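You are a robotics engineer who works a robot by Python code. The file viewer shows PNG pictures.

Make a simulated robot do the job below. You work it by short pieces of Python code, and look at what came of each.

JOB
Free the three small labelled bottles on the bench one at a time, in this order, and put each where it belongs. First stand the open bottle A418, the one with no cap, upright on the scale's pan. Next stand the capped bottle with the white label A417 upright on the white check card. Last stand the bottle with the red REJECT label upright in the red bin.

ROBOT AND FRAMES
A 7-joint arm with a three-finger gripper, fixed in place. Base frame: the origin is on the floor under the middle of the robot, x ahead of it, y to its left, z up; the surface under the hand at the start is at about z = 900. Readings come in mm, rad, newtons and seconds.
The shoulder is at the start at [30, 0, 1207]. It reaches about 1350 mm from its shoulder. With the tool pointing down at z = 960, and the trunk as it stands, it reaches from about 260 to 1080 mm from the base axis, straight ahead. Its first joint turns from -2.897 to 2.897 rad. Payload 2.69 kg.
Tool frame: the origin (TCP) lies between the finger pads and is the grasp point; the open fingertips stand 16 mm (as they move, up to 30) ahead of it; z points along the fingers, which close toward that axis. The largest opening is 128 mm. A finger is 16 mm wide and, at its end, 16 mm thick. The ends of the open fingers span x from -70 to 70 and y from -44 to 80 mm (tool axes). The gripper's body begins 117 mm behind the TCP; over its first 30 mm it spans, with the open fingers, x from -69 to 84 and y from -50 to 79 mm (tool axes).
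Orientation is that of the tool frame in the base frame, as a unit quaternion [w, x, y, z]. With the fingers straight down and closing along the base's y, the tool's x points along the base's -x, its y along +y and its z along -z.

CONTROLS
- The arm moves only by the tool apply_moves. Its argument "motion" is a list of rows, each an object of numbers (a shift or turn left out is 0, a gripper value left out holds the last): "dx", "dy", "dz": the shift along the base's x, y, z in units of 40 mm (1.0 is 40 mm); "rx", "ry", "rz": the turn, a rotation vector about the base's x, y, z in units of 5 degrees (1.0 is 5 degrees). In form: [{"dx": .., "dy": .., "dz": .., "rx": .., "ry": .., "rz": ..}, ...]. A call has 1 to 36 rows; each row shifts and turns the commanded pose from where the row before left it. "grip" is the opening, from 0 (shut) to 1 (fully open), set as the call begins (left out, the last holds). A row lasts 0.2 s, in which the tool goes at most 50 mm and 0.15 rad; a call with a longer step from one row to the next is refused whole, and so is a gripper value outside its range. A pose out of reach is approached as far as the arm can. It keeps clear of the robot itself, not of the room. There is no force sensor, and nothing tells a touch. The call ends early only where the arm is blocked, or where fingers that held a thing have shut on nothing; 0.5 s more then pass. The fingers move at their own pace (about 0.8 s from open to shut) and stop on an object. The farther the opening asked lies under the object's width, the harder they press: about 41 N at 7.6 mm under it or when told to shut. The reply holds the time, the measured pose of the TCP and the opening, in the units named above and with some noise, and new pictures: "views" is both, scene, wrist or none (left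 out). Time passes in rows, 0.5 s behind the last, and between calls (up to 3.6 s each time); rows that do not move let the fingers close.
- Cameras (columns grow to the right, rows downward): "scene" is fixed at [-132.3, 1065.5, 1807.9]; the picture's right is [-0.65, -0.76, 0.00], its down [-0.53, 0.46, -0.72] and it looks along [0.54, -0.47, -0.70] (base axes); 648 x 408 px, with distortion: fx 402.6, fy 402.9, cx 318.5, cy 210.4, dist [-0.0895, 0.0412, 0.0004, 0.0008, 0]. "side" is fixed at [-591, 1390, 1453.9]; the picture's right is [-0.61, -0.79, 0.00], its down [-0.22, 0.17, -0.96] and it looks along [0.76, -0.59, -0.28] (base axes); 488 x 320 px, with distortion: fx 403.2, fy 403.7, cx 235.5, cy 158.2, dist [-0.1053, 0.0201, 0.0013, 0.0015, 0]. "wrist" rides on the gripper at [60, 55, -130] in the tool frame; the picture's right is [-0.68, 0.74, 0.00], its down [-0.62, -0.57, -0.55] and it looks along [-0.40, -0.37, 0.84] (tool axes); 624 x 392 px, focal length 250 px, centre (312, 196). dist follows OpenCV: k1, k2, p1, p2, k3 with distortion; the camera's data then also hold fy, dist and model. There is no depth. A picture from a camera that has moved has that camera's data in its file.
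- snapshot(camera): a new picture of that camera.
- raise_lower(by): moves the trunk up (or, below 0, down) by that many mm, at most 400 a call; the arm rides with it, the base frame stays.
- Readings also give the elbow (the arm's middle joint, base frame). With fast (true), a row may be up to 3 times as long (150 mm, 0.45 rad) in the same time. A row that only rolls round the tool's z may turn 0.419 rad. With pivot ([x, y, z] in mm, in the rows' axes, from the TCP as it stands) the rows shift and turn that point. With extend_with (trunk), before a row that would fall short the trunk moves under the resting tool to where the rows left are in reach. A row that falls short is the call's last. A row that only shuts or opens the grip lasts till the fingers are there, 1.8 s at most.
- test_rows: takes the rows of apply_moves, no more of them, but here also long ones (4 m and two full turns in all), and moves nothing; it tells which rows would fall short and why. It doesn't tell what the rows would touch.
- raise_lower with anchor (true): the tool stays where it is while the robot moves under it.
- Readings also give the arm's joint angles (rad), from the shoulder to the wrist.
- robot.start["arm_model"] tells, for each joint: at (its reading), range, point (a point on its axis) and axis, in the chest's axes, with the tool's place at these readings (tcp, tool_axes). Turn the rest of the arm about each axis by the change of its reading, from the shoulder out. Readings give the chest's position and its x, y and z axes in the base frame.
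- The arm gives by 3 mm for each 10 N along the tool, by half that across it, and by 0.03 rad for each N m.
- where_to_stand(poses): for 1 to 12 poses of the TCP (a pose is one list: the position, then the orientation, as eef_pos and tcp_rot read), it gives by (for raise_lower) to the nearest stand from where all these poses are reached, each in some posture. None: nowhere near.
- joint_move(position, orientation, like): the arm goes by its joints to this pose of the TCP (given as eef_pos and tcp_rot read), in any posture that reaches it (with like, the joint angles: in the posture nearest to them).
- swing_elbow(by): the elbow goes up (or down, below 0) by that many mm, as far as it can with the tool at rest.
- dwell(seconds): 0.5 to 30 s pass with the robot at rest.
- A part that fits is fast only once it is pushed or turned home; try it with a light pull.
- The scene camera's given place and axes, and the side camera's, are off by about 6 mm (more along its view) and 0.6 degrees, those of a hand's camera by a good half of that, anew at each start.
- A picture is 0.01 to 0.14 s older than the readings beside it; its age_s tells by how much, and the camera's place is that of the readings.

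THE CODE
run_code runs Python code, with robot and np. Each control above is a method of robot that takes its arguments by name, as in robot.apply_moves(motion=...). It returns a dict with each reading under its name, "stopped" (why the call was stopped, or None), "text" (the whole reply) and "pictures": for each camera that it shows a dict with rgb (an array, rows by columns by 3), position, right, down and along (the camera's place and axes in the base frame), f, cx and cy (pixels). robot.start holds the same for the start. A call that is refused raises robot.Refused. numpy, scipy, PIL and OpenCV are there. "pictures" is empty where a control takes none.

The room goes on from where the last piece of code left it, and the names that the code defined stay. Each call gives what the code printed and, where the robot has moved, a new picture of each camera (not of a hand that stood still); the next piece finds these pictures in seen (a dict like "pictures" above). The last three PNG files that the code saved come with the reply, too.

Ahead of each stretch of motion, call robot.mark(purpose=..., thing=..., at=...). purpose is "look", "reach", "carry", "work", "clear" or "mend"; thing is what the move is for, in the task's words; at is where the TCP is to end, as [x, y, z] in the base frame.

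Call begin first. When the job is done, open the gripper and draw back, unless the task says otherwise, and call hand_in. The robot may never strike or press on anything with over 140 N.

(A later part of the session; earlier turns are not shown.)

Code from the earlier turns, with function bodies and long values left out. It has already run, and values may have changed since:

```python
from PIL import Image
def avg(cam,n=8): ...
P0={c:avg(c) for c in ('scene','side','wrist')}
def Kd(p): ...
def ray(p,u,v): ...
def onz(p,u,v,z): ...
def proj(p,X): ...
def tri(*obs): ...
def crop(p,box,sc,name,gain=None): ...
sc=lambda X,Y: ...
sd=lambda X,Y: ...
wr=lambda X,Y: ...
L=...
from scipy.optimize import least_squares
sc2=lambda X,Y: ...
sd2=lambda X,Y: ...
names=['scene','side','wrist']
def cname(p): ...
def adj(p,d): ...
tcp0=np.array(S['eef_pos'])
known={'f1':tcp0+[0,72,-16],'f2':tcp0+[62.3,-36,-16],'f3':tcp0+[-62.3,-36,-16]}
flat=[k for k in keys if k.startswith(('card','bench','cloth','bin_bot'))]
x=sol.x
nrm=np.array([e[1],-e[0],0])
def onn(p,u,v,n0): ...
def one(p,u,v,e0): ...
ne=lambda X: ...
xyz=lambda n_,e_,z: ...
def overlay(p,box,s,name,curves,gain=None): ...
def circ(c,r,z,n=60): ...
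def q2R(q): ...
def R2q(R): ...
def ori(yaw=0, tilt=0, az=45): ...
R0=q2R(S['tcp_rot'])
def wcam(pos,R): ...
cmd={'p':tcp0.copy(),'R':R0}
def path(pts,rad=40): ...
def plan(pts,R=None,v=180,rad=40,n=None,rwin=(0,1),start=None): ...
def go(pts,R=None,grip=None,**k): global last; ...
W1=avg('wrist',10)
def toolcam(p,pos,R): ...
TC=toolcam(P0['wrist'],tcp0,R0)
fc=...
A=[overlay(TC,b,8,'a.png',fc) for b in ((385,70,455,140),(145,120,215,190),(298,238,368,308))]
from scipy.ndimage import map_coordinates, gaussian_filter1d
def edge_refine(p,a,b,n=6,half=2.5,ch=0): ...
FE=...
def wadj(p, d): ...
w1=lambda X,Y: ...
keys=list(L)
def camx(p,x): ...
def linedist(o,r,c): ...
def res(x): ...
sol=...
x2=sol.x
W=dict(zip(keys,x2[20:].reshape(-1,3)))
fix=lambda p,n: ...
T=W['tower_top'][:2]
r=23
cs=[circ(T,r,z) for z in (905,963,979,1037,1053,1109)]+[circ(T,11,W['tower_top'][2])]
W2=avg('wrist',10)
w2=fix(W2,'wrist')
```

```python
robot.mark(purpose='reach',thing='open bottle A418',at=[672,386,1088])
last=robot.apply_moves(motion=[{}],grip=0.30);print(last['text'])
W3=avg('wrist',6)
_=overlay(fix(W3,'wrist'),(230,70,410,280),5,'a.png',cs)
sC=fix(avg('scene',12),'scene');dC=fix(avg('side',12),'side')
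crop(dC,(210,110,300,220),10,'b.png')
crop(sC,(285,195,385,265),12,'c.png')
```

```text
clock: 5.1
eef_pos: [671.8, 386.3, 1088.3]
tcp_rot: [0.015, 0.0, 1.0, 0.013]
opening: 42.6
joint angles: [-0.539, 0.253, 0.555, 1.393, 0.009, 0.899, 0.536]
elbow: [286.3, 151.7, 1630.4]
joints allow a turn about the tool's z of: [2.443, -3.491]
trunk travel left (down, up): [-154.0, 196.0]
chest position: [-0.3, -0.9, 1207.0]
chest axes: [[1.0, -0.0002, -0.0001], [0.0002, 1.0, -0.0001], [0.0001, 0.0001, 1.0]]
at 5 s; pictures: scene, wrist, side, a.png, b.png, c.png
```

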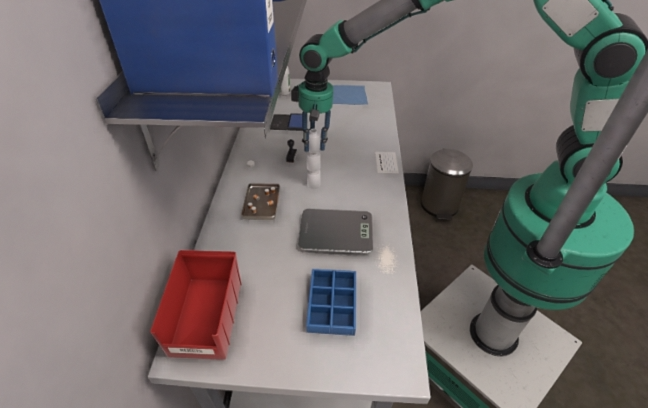

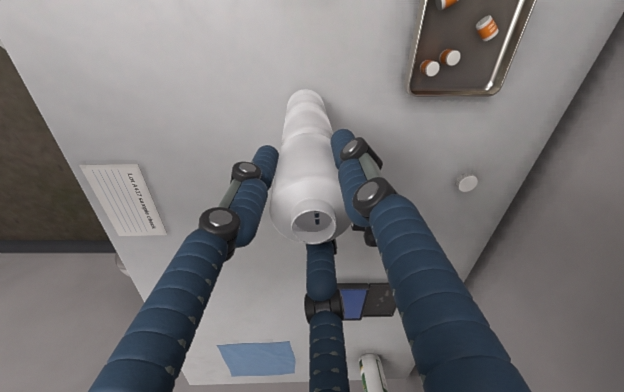

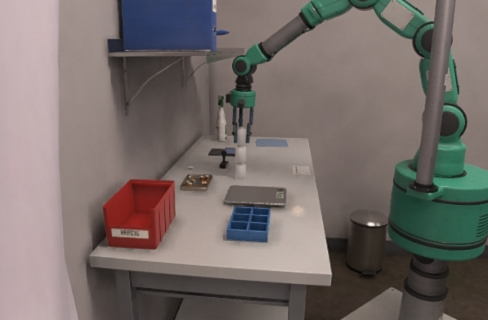

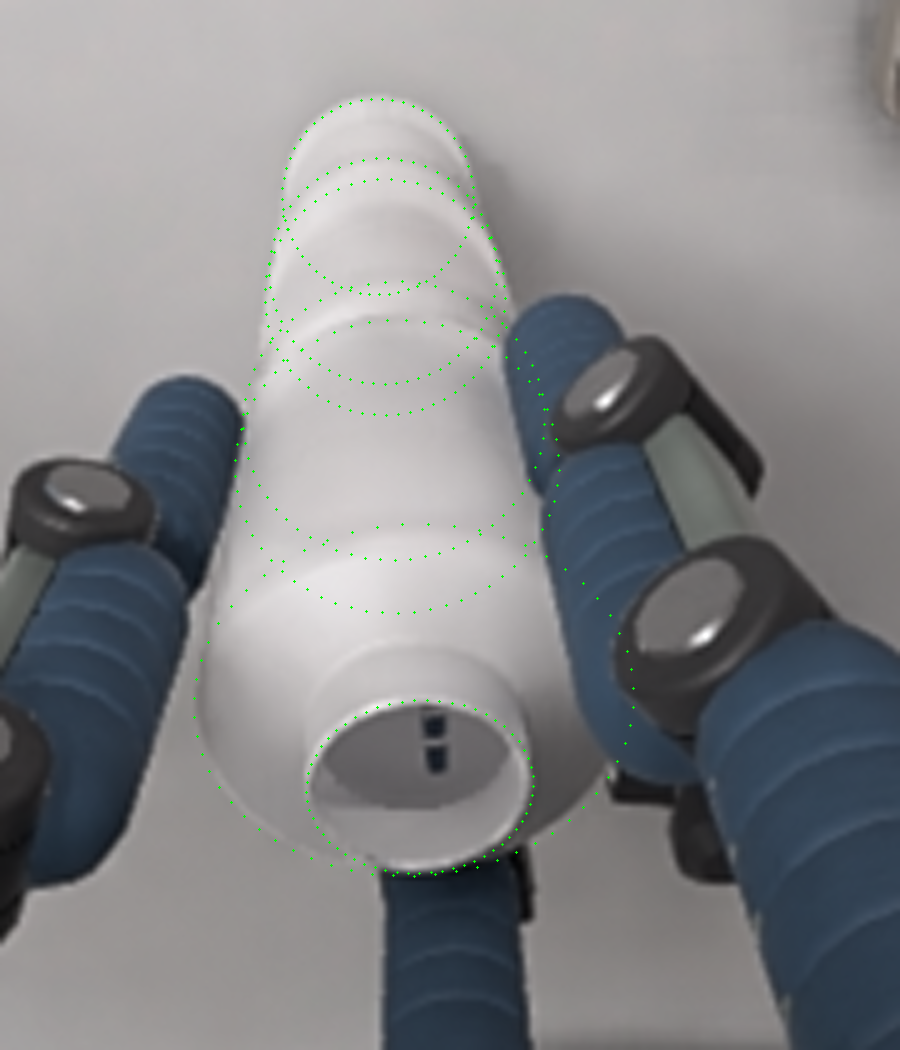

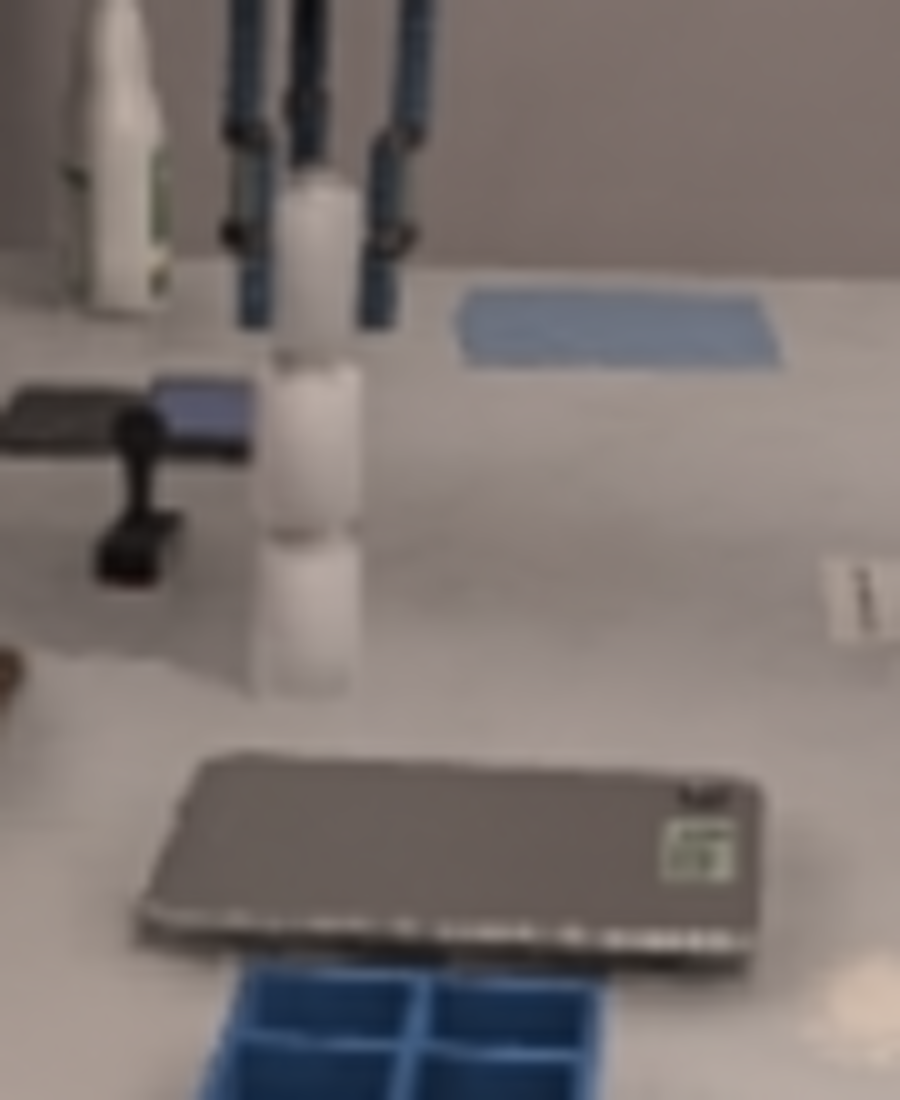

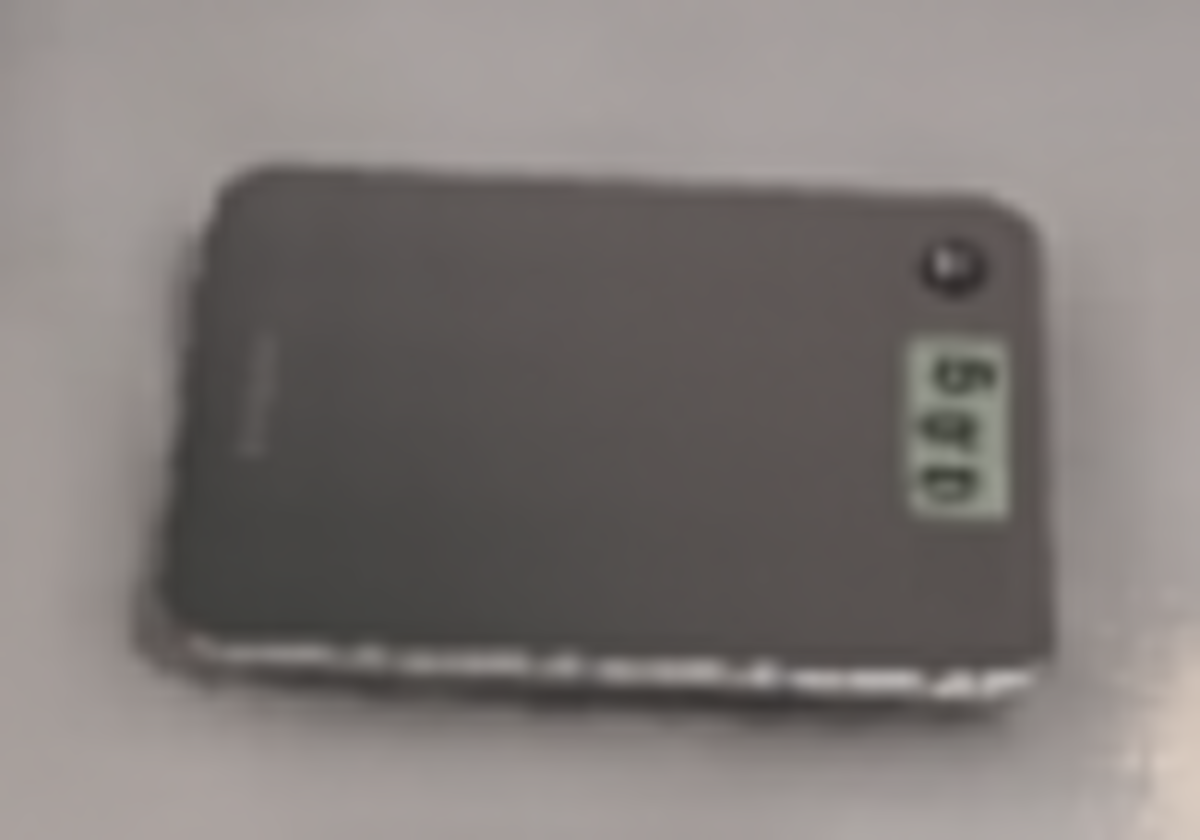

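```python
cor=[onz(sC,285+X/12,195+Y/12,919.5) for X,Y in ((218,162),(1040,198),(1058,670),(152,632))]
print([ne(c).round() for c in cor]);cen=ne(np.mean(cor,0));print(cen)
print('display',[tri((sC,285+a/12,195+b/12),(dC,210+c/10,110+d/10)) for a,b,c,d in ((908,338,672,820),(1004,340,736,822),(1008,520,733,882),(912,516,663,878))])
pan=xyz(cen[0]+10,cen[1],919.5);print(pan)
robot.mark(purpose='carry',thing='open bottle A418',at=[float(pan[0]),float(pan[1]),958])
p=cmd['p'];t_=ne(p)
go([p+[0,0,16],xyz(t_[0]-45,t_[1]+75,1106),[pan[0],pan[1],1070],[pan[0],pan[1],976]],ori(0,0),v=130,rad=[9,40,70],rwin=(0.35,0.85))
W4=avg('wrist',8);sC=fix(avg('scene',10),'scene');dC=fix(avg('side',10),'side')
crop(dC,(210,130,300,220),10,'b.png')
crop(W4,(100,0,520,300),3,'a.png')
```

```text
[array([772., -63., 920.]), array([555., -65., 920.]), array([554.,  96., 920.]), array([771., 100., 920.])]
[662.98  16.95 919.5 ]
display [(array([425.97, 407.25, 919.35]), [0.5, 0.5]), (array([409.44, 389.76, 919.62]), [0.1, 0.1]), (array([365.77, 433.63, 920.22]), [0.2, 0.2]), (array([382.14, 451.59, 920.95]), [0.5, 0.5])]
[464.99 486.79 919.5 ]
clock: 9.4
eef_pos: [464.6, 487.4, 976.0]
tcp_rot: [0.0, 0.001, 1.0, 0.002]
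opening: 42.6
joint angles: [-0.841, 0.192, 0.686, 1.574, 0.002, 0.688, 0.841]
elbow: [225.5, 217.3, 1619.4]
joints allow a turn about the tool's z of: [2.094, -3.84]
trunk travel left (down, up): [-154.0, 196.0]
chest position: [-0.3, -0.9, 1207.0]
chest axes: [[1.0, -0.0002, -0.0001], [0.0002, 1.0, 0.0], [0.0001, 0.0, 1.0]] 
stopped: None cmd [464.99 486.79 976.  ] rows 19
at 9 s; pictures: scene, wrist, side, b.png, a.png
```

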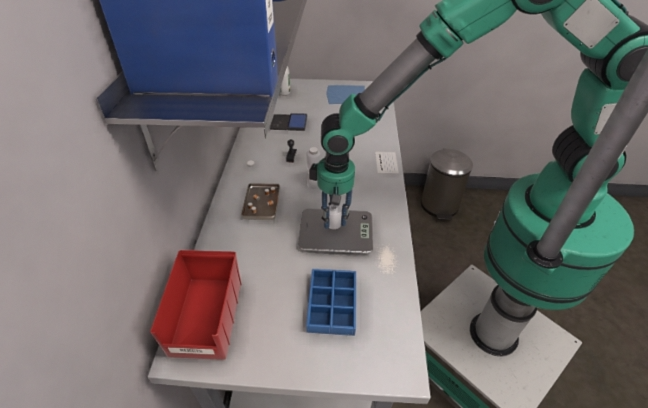

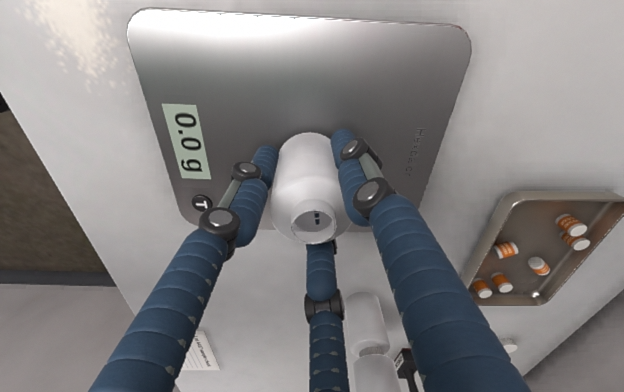

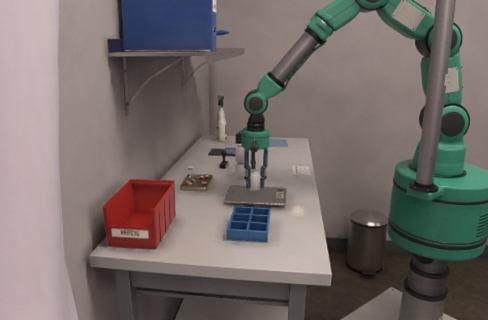

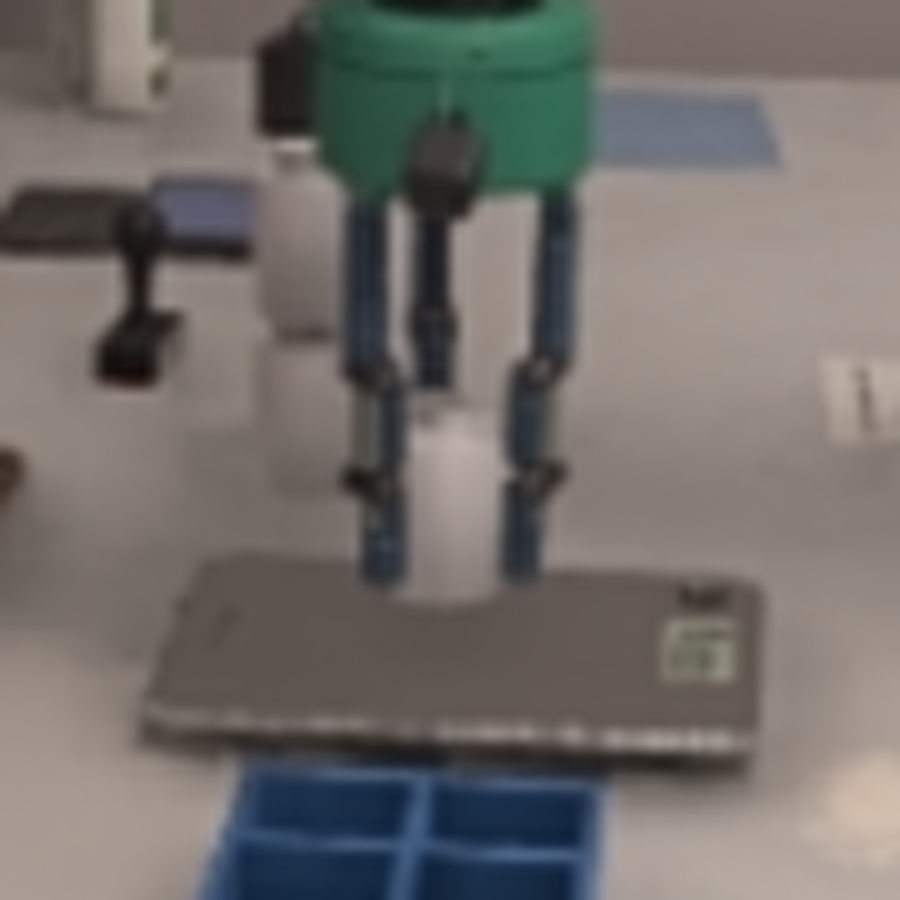

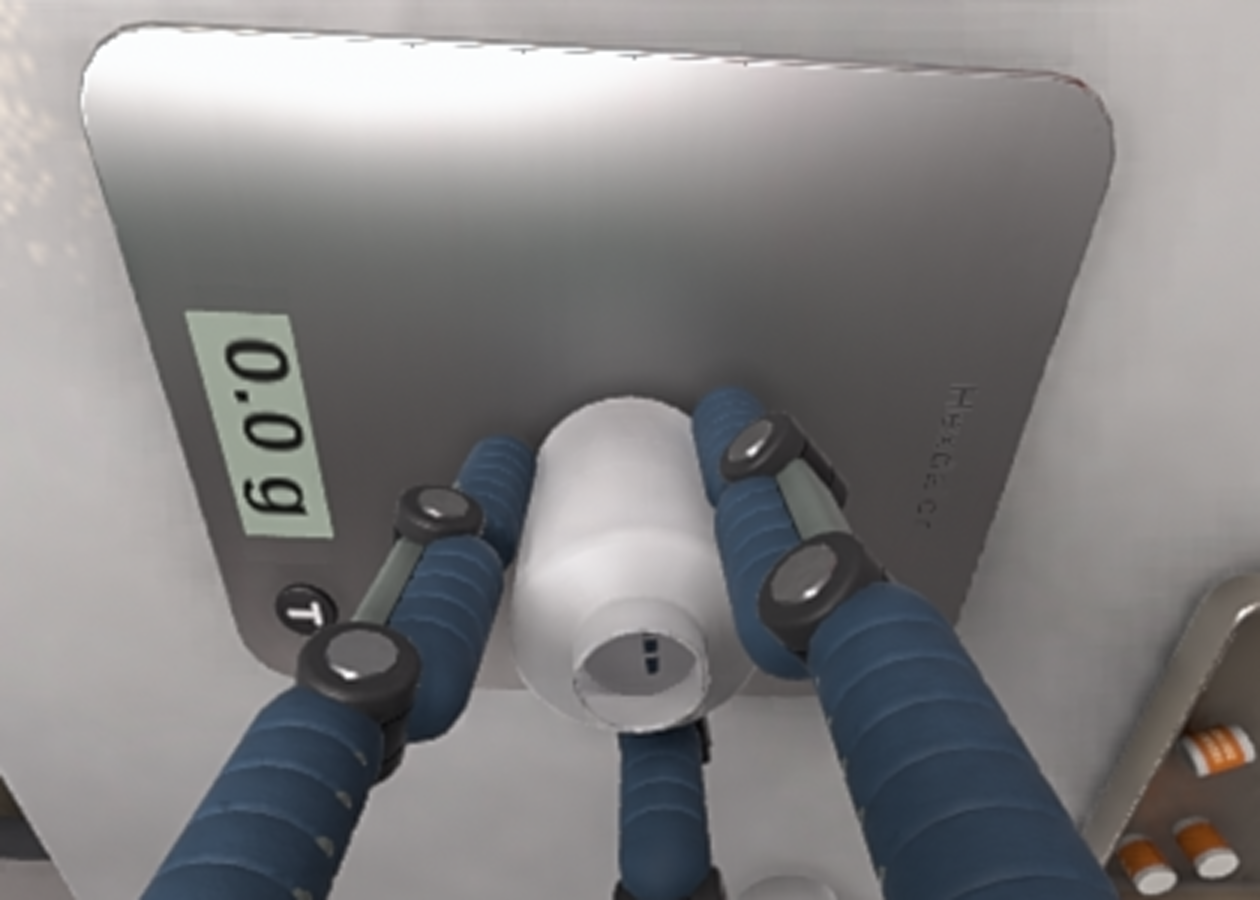

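```python
w4=fix(W4,'wrist')
for a,b,c,d,f,g in ((908,338,672,820,334,538),(1004,340,736,822,248,536),(1008,520,733,882,185,311),(912,516,663,878,289,315)):
    print(tri((sC,285+a/12,195+b/12),(dC,210+c/10,110+d/10),(w4,100+f/3,g/3)))
B=np.array(last['eef_pos'])
print('foot front',one(dC,210+45.0,130+60.4,ne(B)[1]+19.5),'finger tips',one(dC,210+38.3,130+58.8,ne(B)[1]+21+7),one(dC,210+52,130+58.6,ne(B)[1]+8+7))
cs2=[circ(T,22.5,z) for z in (906,963,980,1037)]+[circ(T,12.5,z) for z in (977,1050)]
_=overlay(w4,(320,280,430,392),8,'a.png',cs2)
_=overlay(sC,(294,135,354,240),10,'b.png',cs2+[circ(B,20,938)])
_=overlay(dC,(221,135,271,200),14,'c.png',cs2+[circ(B,20,938)])
```

```text
(array([425.71, 407.5 , 919.55]), [0.5, 0.5, 0.1])
(array([409.11, 390.23, 919.82]), [0.3, 0.2, 0.3])
(array([366.24, 433.11, 919.8 ]), [0.3, 0.2, 0.1])
(array([383.16, 450.52, 920.07]), [0.7, 0.6, 0.3])
foot front [667.63  37.16 939.87] finger tips [691.16  45.66 947.89] [642.82  32.66 946.44]
at 9 s; pictures: a.png, b.png, c.png
```

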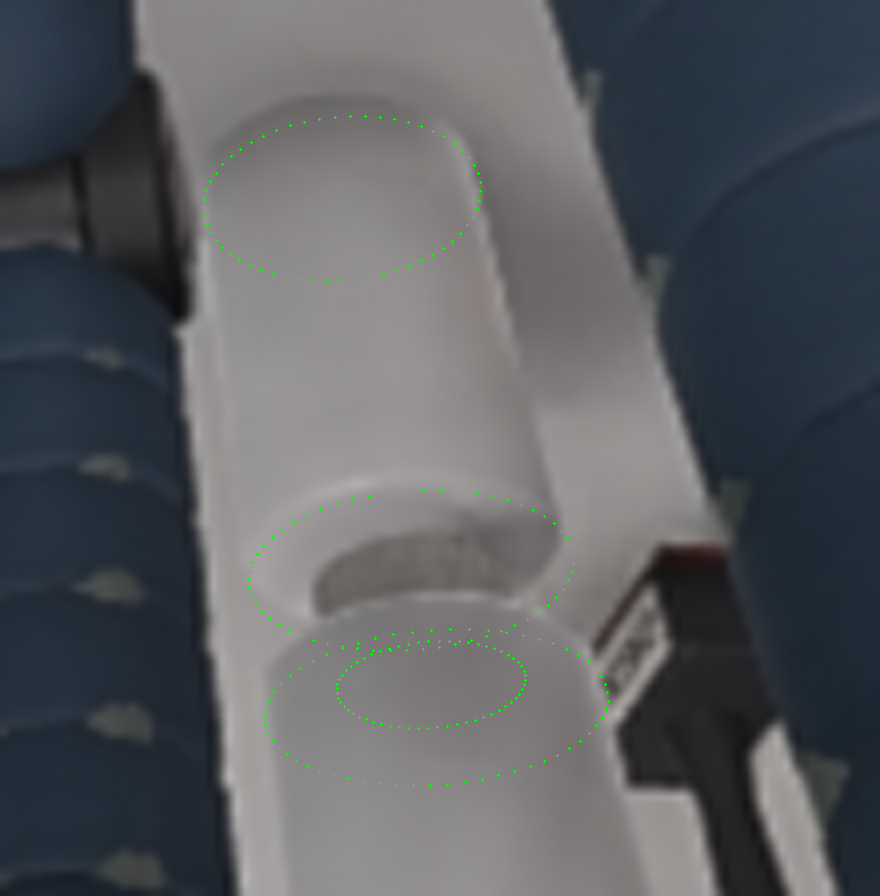

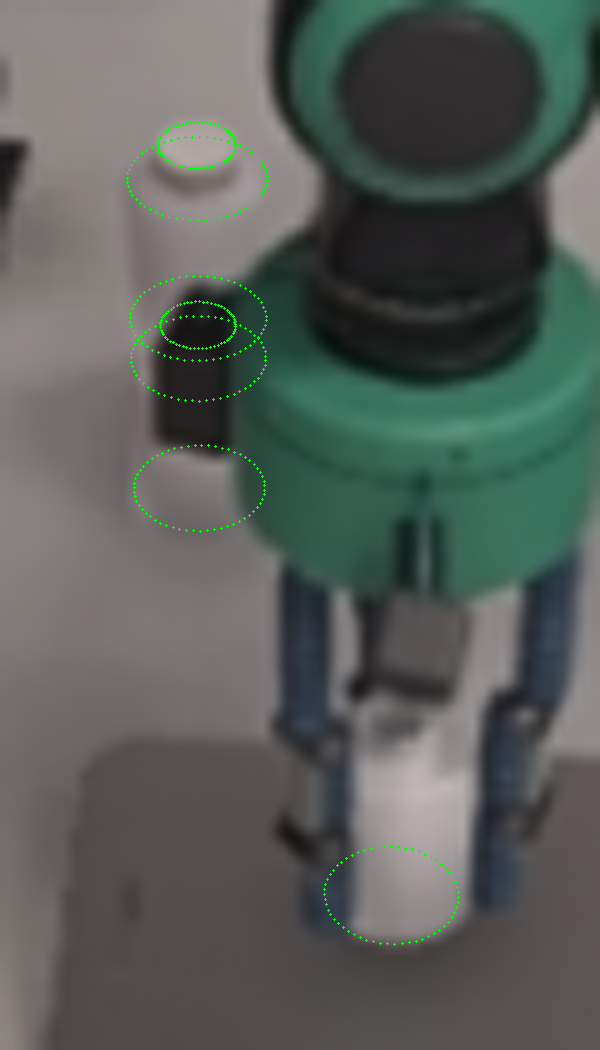

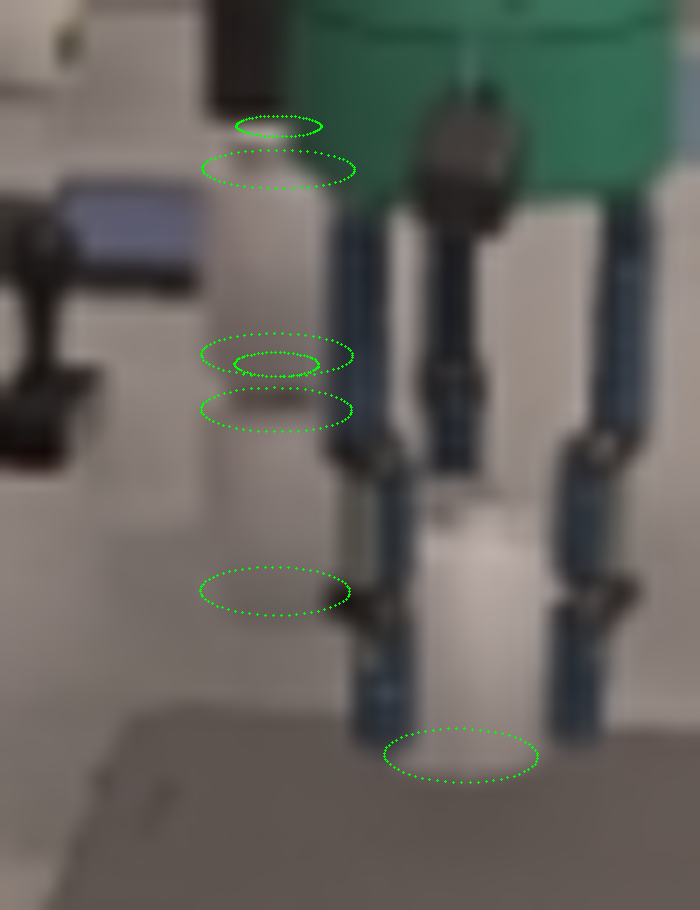

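```python
robot.mark(purpose='carry',thing='open bottle A418',at=[465,487,957])
go([[pan[0],pan[1],957]],n=5)
crop(avg('wrist',3),(100,0,520,300),2,'a.png')
```

```text
clock: 10.6
eef_pos: [465.3, 487.9, 957.7]
tcp_rot: [0.0, 0.001, 1.0, 0.001]
opening: 42.6
joint angles: [-0.841, 0.213, 0.696, 1.567, 0.002, 0.661, 0.841]
elbow: [232.3, 225.1, 1611.3]
joints allow a turn about the tool's z of: [2.094, -3.84]
trunk travel left (down, up): [-154.0, 196.0]
chest position: [-0.2, -0.7, 1207.0]
chest axes: [[1.0, -0.0002, -0.0002], [0.0002, 1.0, -0.0002], [0.0002, 0.0002, 1.0]] 
stopped: None cmd [464.99 486.79 957.  ] rows 5
at 11 s; pictures: scene, wrist, side, a.png
```

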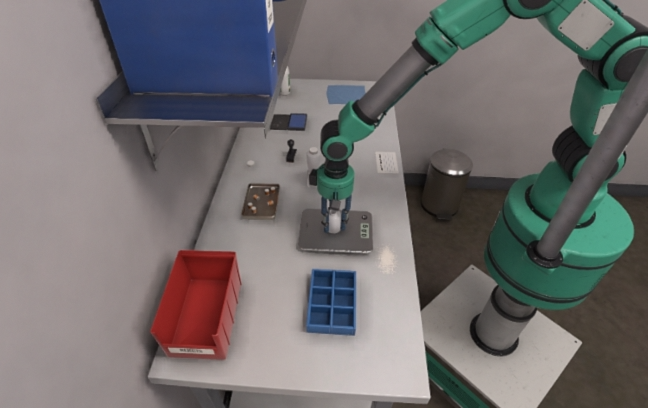

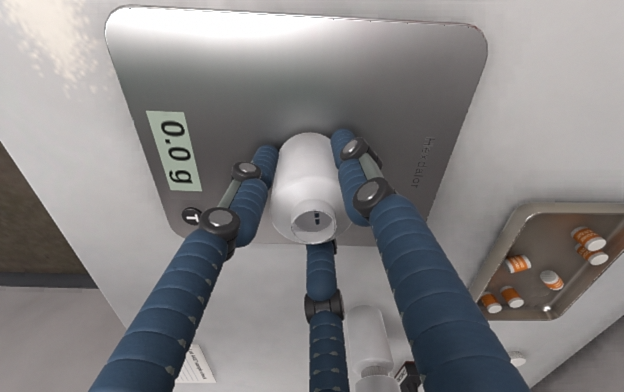

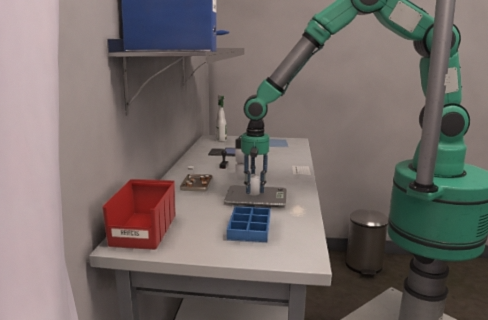

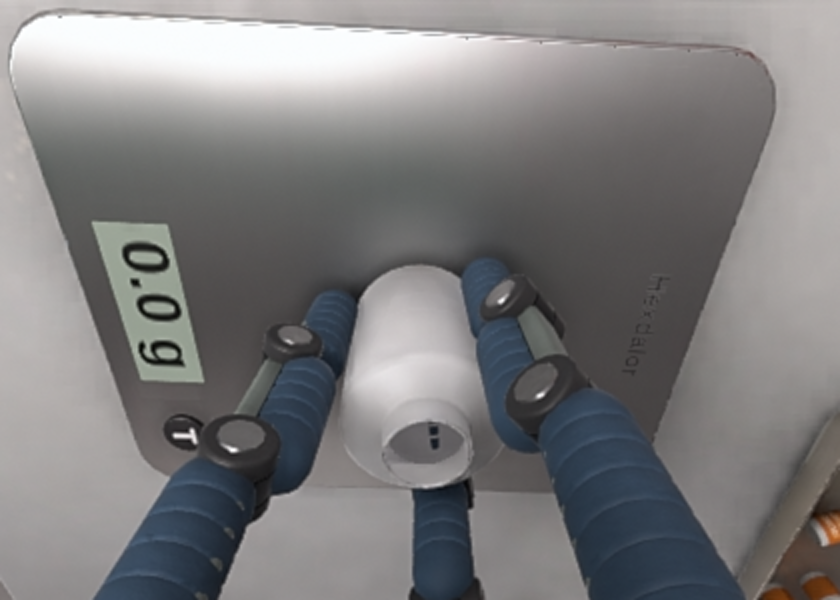

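```python
robot.mark(purpose='carry',thing='open bottle A418',at=[465,487,955])
go([[pan[0],pan[1],955]],n=2)
crop(avg('wrist',3),(100,0,520,300),2,'a.png')
```

```text
clock: 11.3
eef_pos: [464.9, 486.9, 955.0]
tcp_rot: [0.001, 0.001, 1.0, 0.002]
opening: 42.6
joint angles: [-0.841, 0.215, 0.698, 1.567, 0.002, 0.658, 0.843]
elbow: [232.3, 226.4, 1610.7]
joints allow a turn about the tool's z of: [2.094, -3.84]
trunk travel left (down, up): [-154.0, 196.0]
chest position: [-0.5, -1.1, 1207.0]
chest axes: [[1.0, -0.0002, 0.0001], [0.0002, 1.0, 0.0001], [-0.0001, -0.0001, 1.0]] 
stopped: None cmd [464.99 486.79 955.  ] rows 2
at 11 s; pictures: scene, wrist, side, a.png
```

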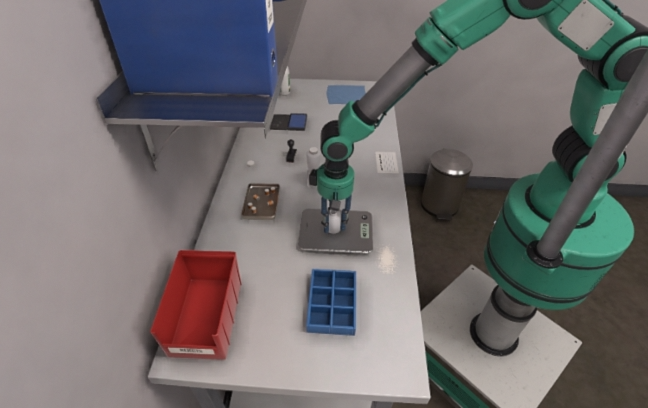

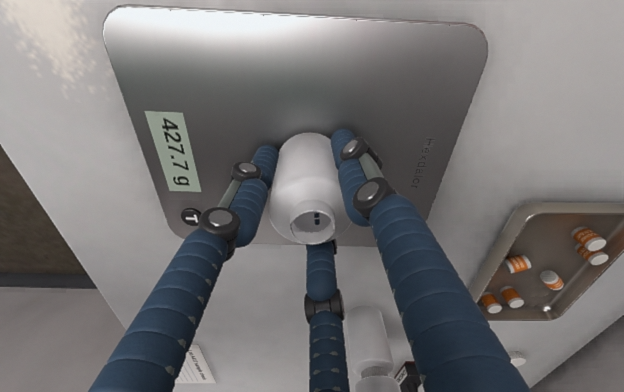

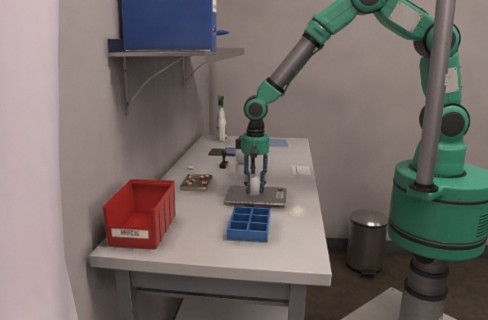

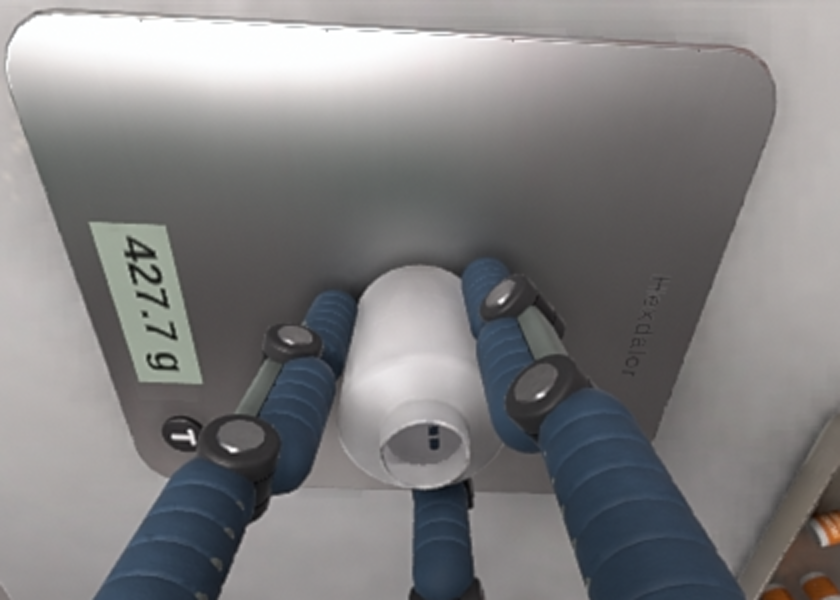

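```python
robot.mark(purpose='clear',thing='open bottle A418',at=[465,487,955])
last=robot.apply_moves(motion=[{}],grip=0.72);print(last['opening'],last['eef_pos'])
Wr=avg('wrist',3);crop(Wr,(100,0,520,300),2,'a.png')
tn,te,_=ne(np.r_[T,0])
def clearance(pos,obs,op=92,yaw=0):
    # least side gap between the fingers and upright cylinders (centre, radius, top)
    out=[]
    pos=np.array([np.interp(np.linspace(0,len(pos)-1,200),np.arange(len(pos)),pos[:,k]) for k in range(3)]).T
    for c,r_,top in obs:
        m=1e9
        for a in (90,-30,210):
            f=pos[:,:2]+(op/2+8)*np.array([np.cos(np.radians(a+yaw)),np.sin(np.radians(a+yaw))])
            dh=np.linalg.norm(f-c[:2],axis=1)-r_-8;dv=pos[:,2]-28-top
            m=min(m,np.min(np.where((dh>0)&(dv>0),np.hypot(dh,dv),np.maximum(dh,dv))))
        out.append(round(m,1))
    wn=pos@nrm+10;wz=pos[:,2]+280
    return out,'shelf',round(np.min(np.hypot(796-wn,np.maximum(1395-wz,0)))-38,1)
pts=[[pan[0],pan[1],1040],xyz(685,-110,1092),xyz(712,-190,1072),xyz(tn-17,te+4,1045)]
cl=clearance(plan(pts,rad=50)[1],[(T,22.5,1051),(pan,22.5,992)]);print(cl)
if last['opening']>85 and min(cl[0])>8:
    robot.mark(purpose='reach',thing='capped bottle A417',at=[672,386,1017])
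    go(pts,rad=50,v=170)
    W5=avg('wrist',8);w5=fix(W5,'wrist')
    cs2=[circ(T,22.5,z) for z in (904,960,979,1034)]+[circ(T,13,z) for z in (1049,)]
    _=overlay(w5,(250,70,430,280),5,'b.png',cs2)
```

```text
92.4 [465.7, 488.2, 953.4]
([np.float64(3.3), np.float64(18.9)], 'shelf', np.float64(47.7))
at 12 s; pictures: scene, wrist, side, a.png
```

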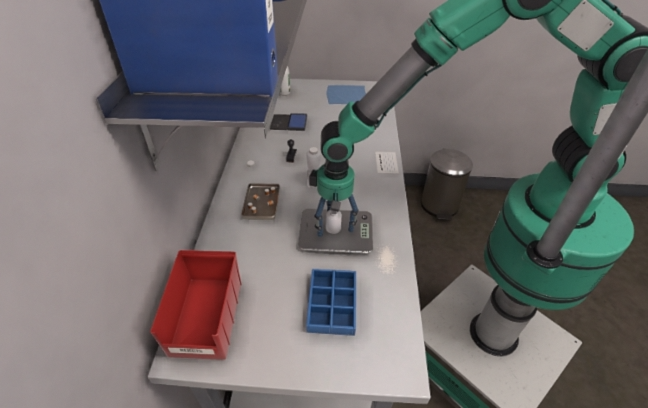

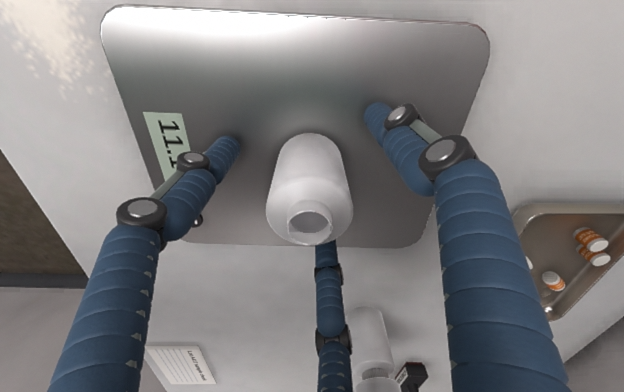

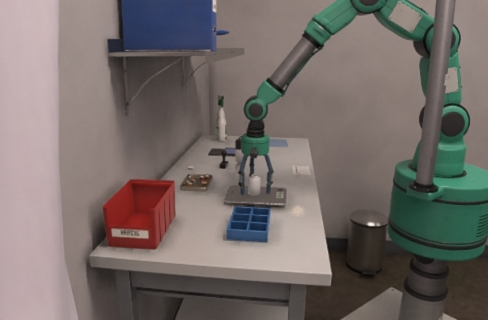

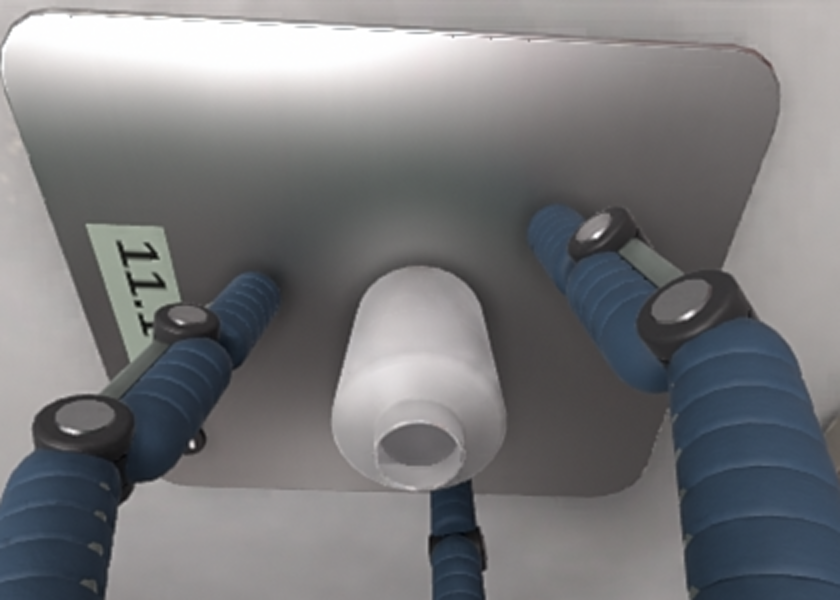

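```python
pts=[[pan[0],pan[1],1040],xyz(685,-105,1108),xyz(712,-199,1098),xyz(tn-8,te+1,1045)]
cl=clearance(plan(pts,rad=45)[1],[(T,22.5,1051),(pan,22.5,992)]);print(cl)
if min(cl[0])>12 and cl[2]>25:
    robot.mark(purpose='reach',thing='capped bottle A417',at=[672,386,1017])
    go(pts,rad=45,v=170)
    W5=avg('wrist',8);w5=fix(W5,'wrist')
    cs2=[circ(T,22.5,z) for z in (904,960,979,1034)]+[circ(T,13,z) for z in (1049,)]
    _=overlay(w5,(250,70,430,280),5,'b.png',cs2)
```

```text
([np.float64(13.1), np.float64(20.1)], 'shelf', np.float64(36.0))
clock: 16.1
eef_pos: [666.6, 380.6, 1045.3]
tcp_rot: [0.0, 0.001, 1.0, -0.001]
opening: 92.4
joint angles: [-0.539, 0.3, 0.564, 1.398, -0.002, 0.88, 0.543]
elbow: [305.9, 168.0, 1615.3]
joints allow a turn about the tool's z of: [2.443, -3.491]
trunk travel left (down, up): [-154.0, 196.0]
chest position: [-0.4, -1.0, 1207.0]
chest axes: [[1.0, -0.0002, 0.0001], [0.0002, 1.0, 0.0], [-0.0001, 0.0, 1.0]] 
stopped: None cmd [ 665.41  380.84 1045.  ] rows 16
at 16 s; pictures: scene, wrist, side, b.png
```

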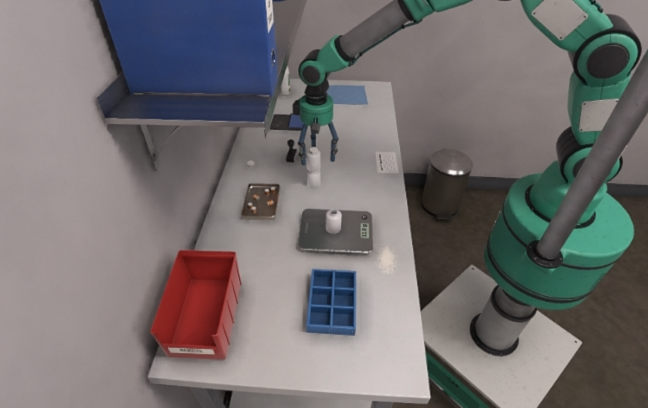

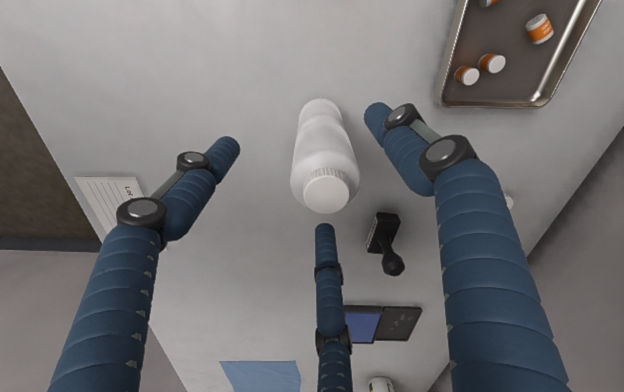

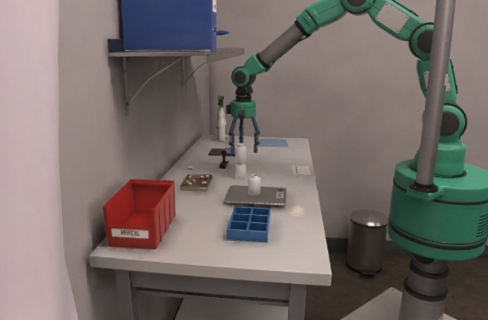

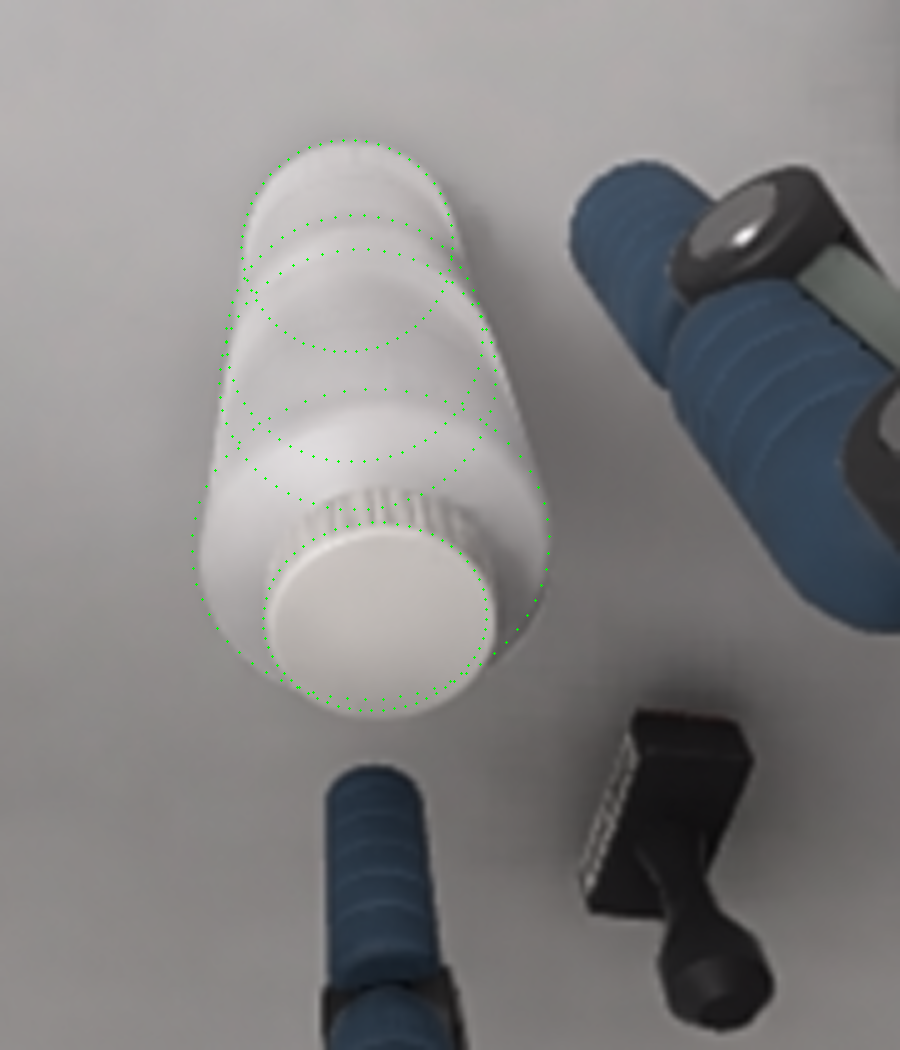

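```python
T2=onz(w5,250+382/5,70+621/5,1049.3);print(T2)
robot.mark(purpose='reach',thing='capped bottle A417',at=[672,386,1016])
go([[T2[0]-0.4,T2[1]+0.1,1016]],n=4)
if np.linalg.norm(np.array(last['eef_pos'][:2])-T2[:2])<2.5:
    last=robot.apply_moves(motion=[{}],grip=0.30);print(last['opening'],last['eef_pos'])
G2=np.array(last['eef_pos'])
W6=avg('wrist',5)
_=overlay(fix(W6,'wrist'),(230,70,410,280),5,'a.png',cs2)
crop(avg('side',6),(210,110,300,220),9,'b.png')
```

```text
[ 672.15  386.53 1049.3 ]
clock: 17.4
eef_pos: [671.9, 386.1, 1015.5]
tcp_rot: [0.0, 0.001, 1.0, -0.001]
opening: 92.4
joint angles: [-0.543, 0.34, 0.576, 1.377, -0.002, 0.848, 0.546]
elbow: [319.7, 174.0, 1597.1]
joints allow a turn about the tool's z of: [2.443, -3.491]
trunk travel left (down, up): [-154.0, 196.0]
chest position: [-0.4, -0.8, 1207.0]
chest axes: [[1.0, -0.0002, 0.0], [0.0002, 1.0, -0.0002], [0.0, 0.0002, 1.0]] 
stopped: None cmd [ 671.75  386.63 1016.  ] rows 4
42.8 [672.0, 387.3, 1016.4]
at 19 s; pictures: scene, wrist, side, a.png, b.png
```

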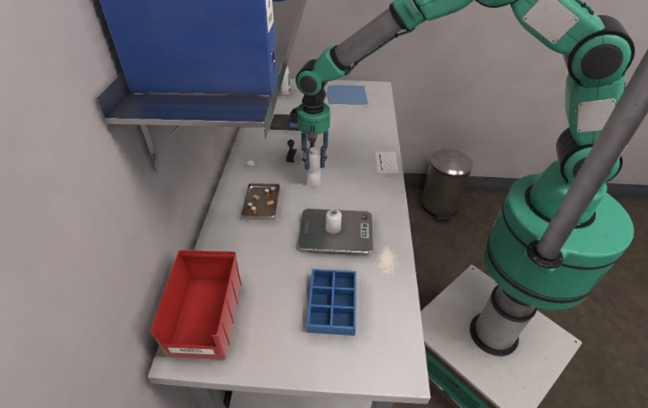

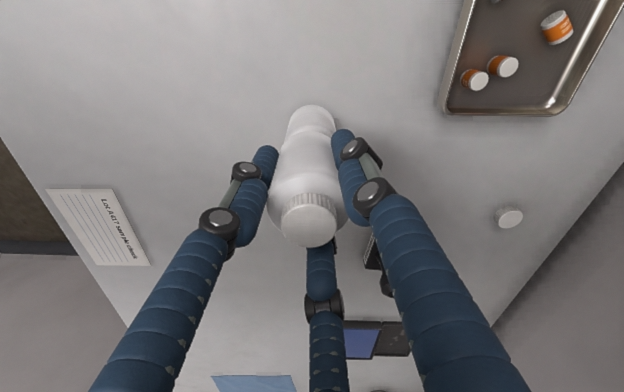

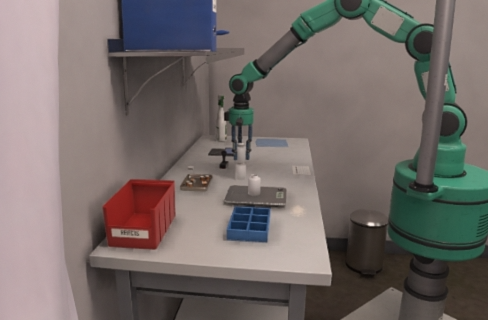

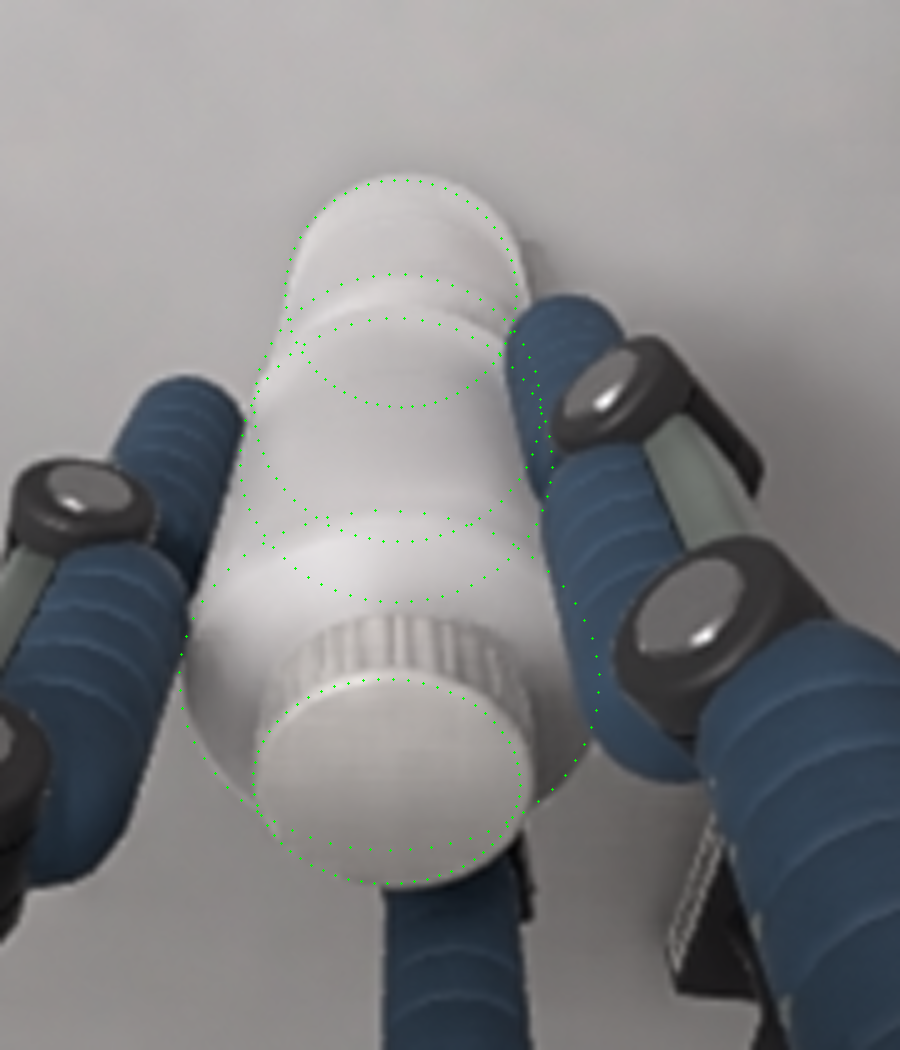

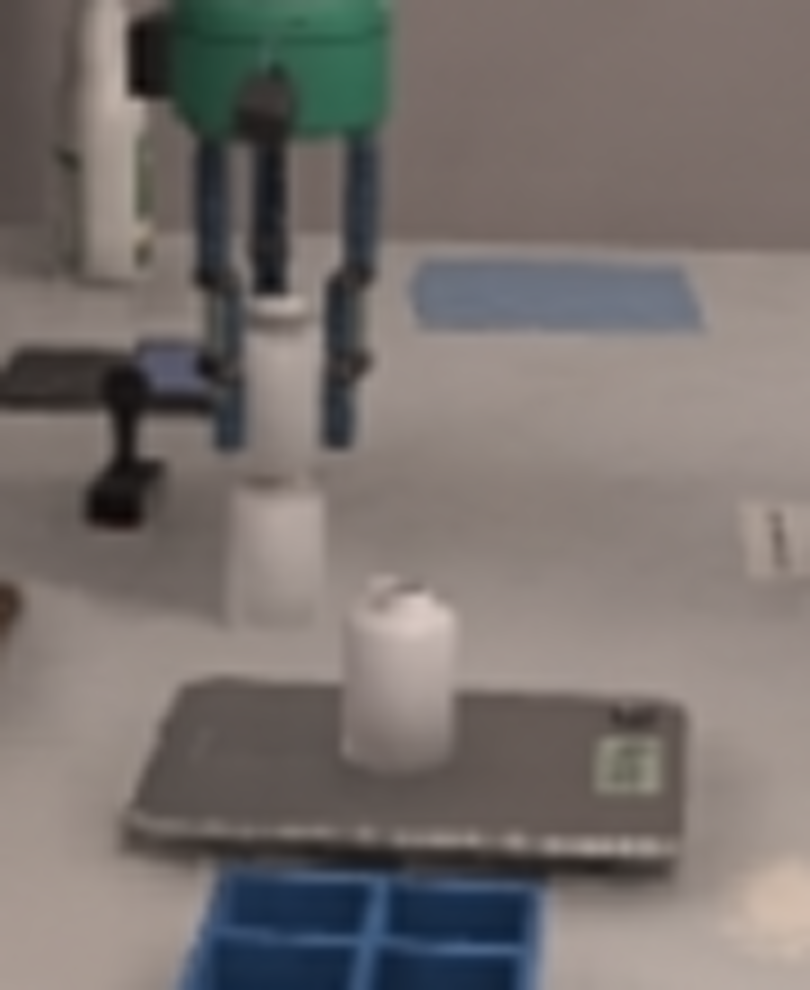

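```python
card=np.mean([W[k] for k in keys if k.startswith('card')],0);print(card)
robot.mark(purpose='carry',thing='capped bottle A417',at=[float(card[0]),float(card[1]),942])
go([cmd['p']+[0,0,36],[card[0],card[1],1020],[card[0],card[1],962]],v=160,rad=[24,45])
W7=avg('wrist',8);w7=fix(W7,'wrist')
print(proj(w7,[672,386,935]))
crop(W7,(444,0,624,150),6,'a.png')
_=overlay(w7,(200,60,420,300),4,'b.png',[circ(card,22.5,901),np.array([W[k] for k in keys if k.startswith('card')])])
```

```text
[591.73 102.51 903.25]
clock: 22.8
eef_pos: [592.2, 103.5, 960.7]
tcp_rot: [0.0, 0.001, 1.0, -0.001]
opening: 42.8
joint angles: [-0.183, 0.075, 0.735, 1.744, -0.003, 0.59, 0.187]
elbow: [277.7, 46.0, 1641.1]
joints allow a turn about the tool's z of: [2.793, -3.142]
trunk travel left (down, up): [-154.0, 196.0]
chest position: [-0.1, -0.9, 1207.0]
chest axes: [[1.0, -0.0002, -0.0003], [0.0002, 1.0, -0.0001], [0.0003, 0.0001, 1.0]] 
stopped: None cmd [591.73 102.51 962.  ] rows 18
[[ 985.7  -133.05]]
at 23 s; pictures: scene, wrist, side, a.png, b.png
```

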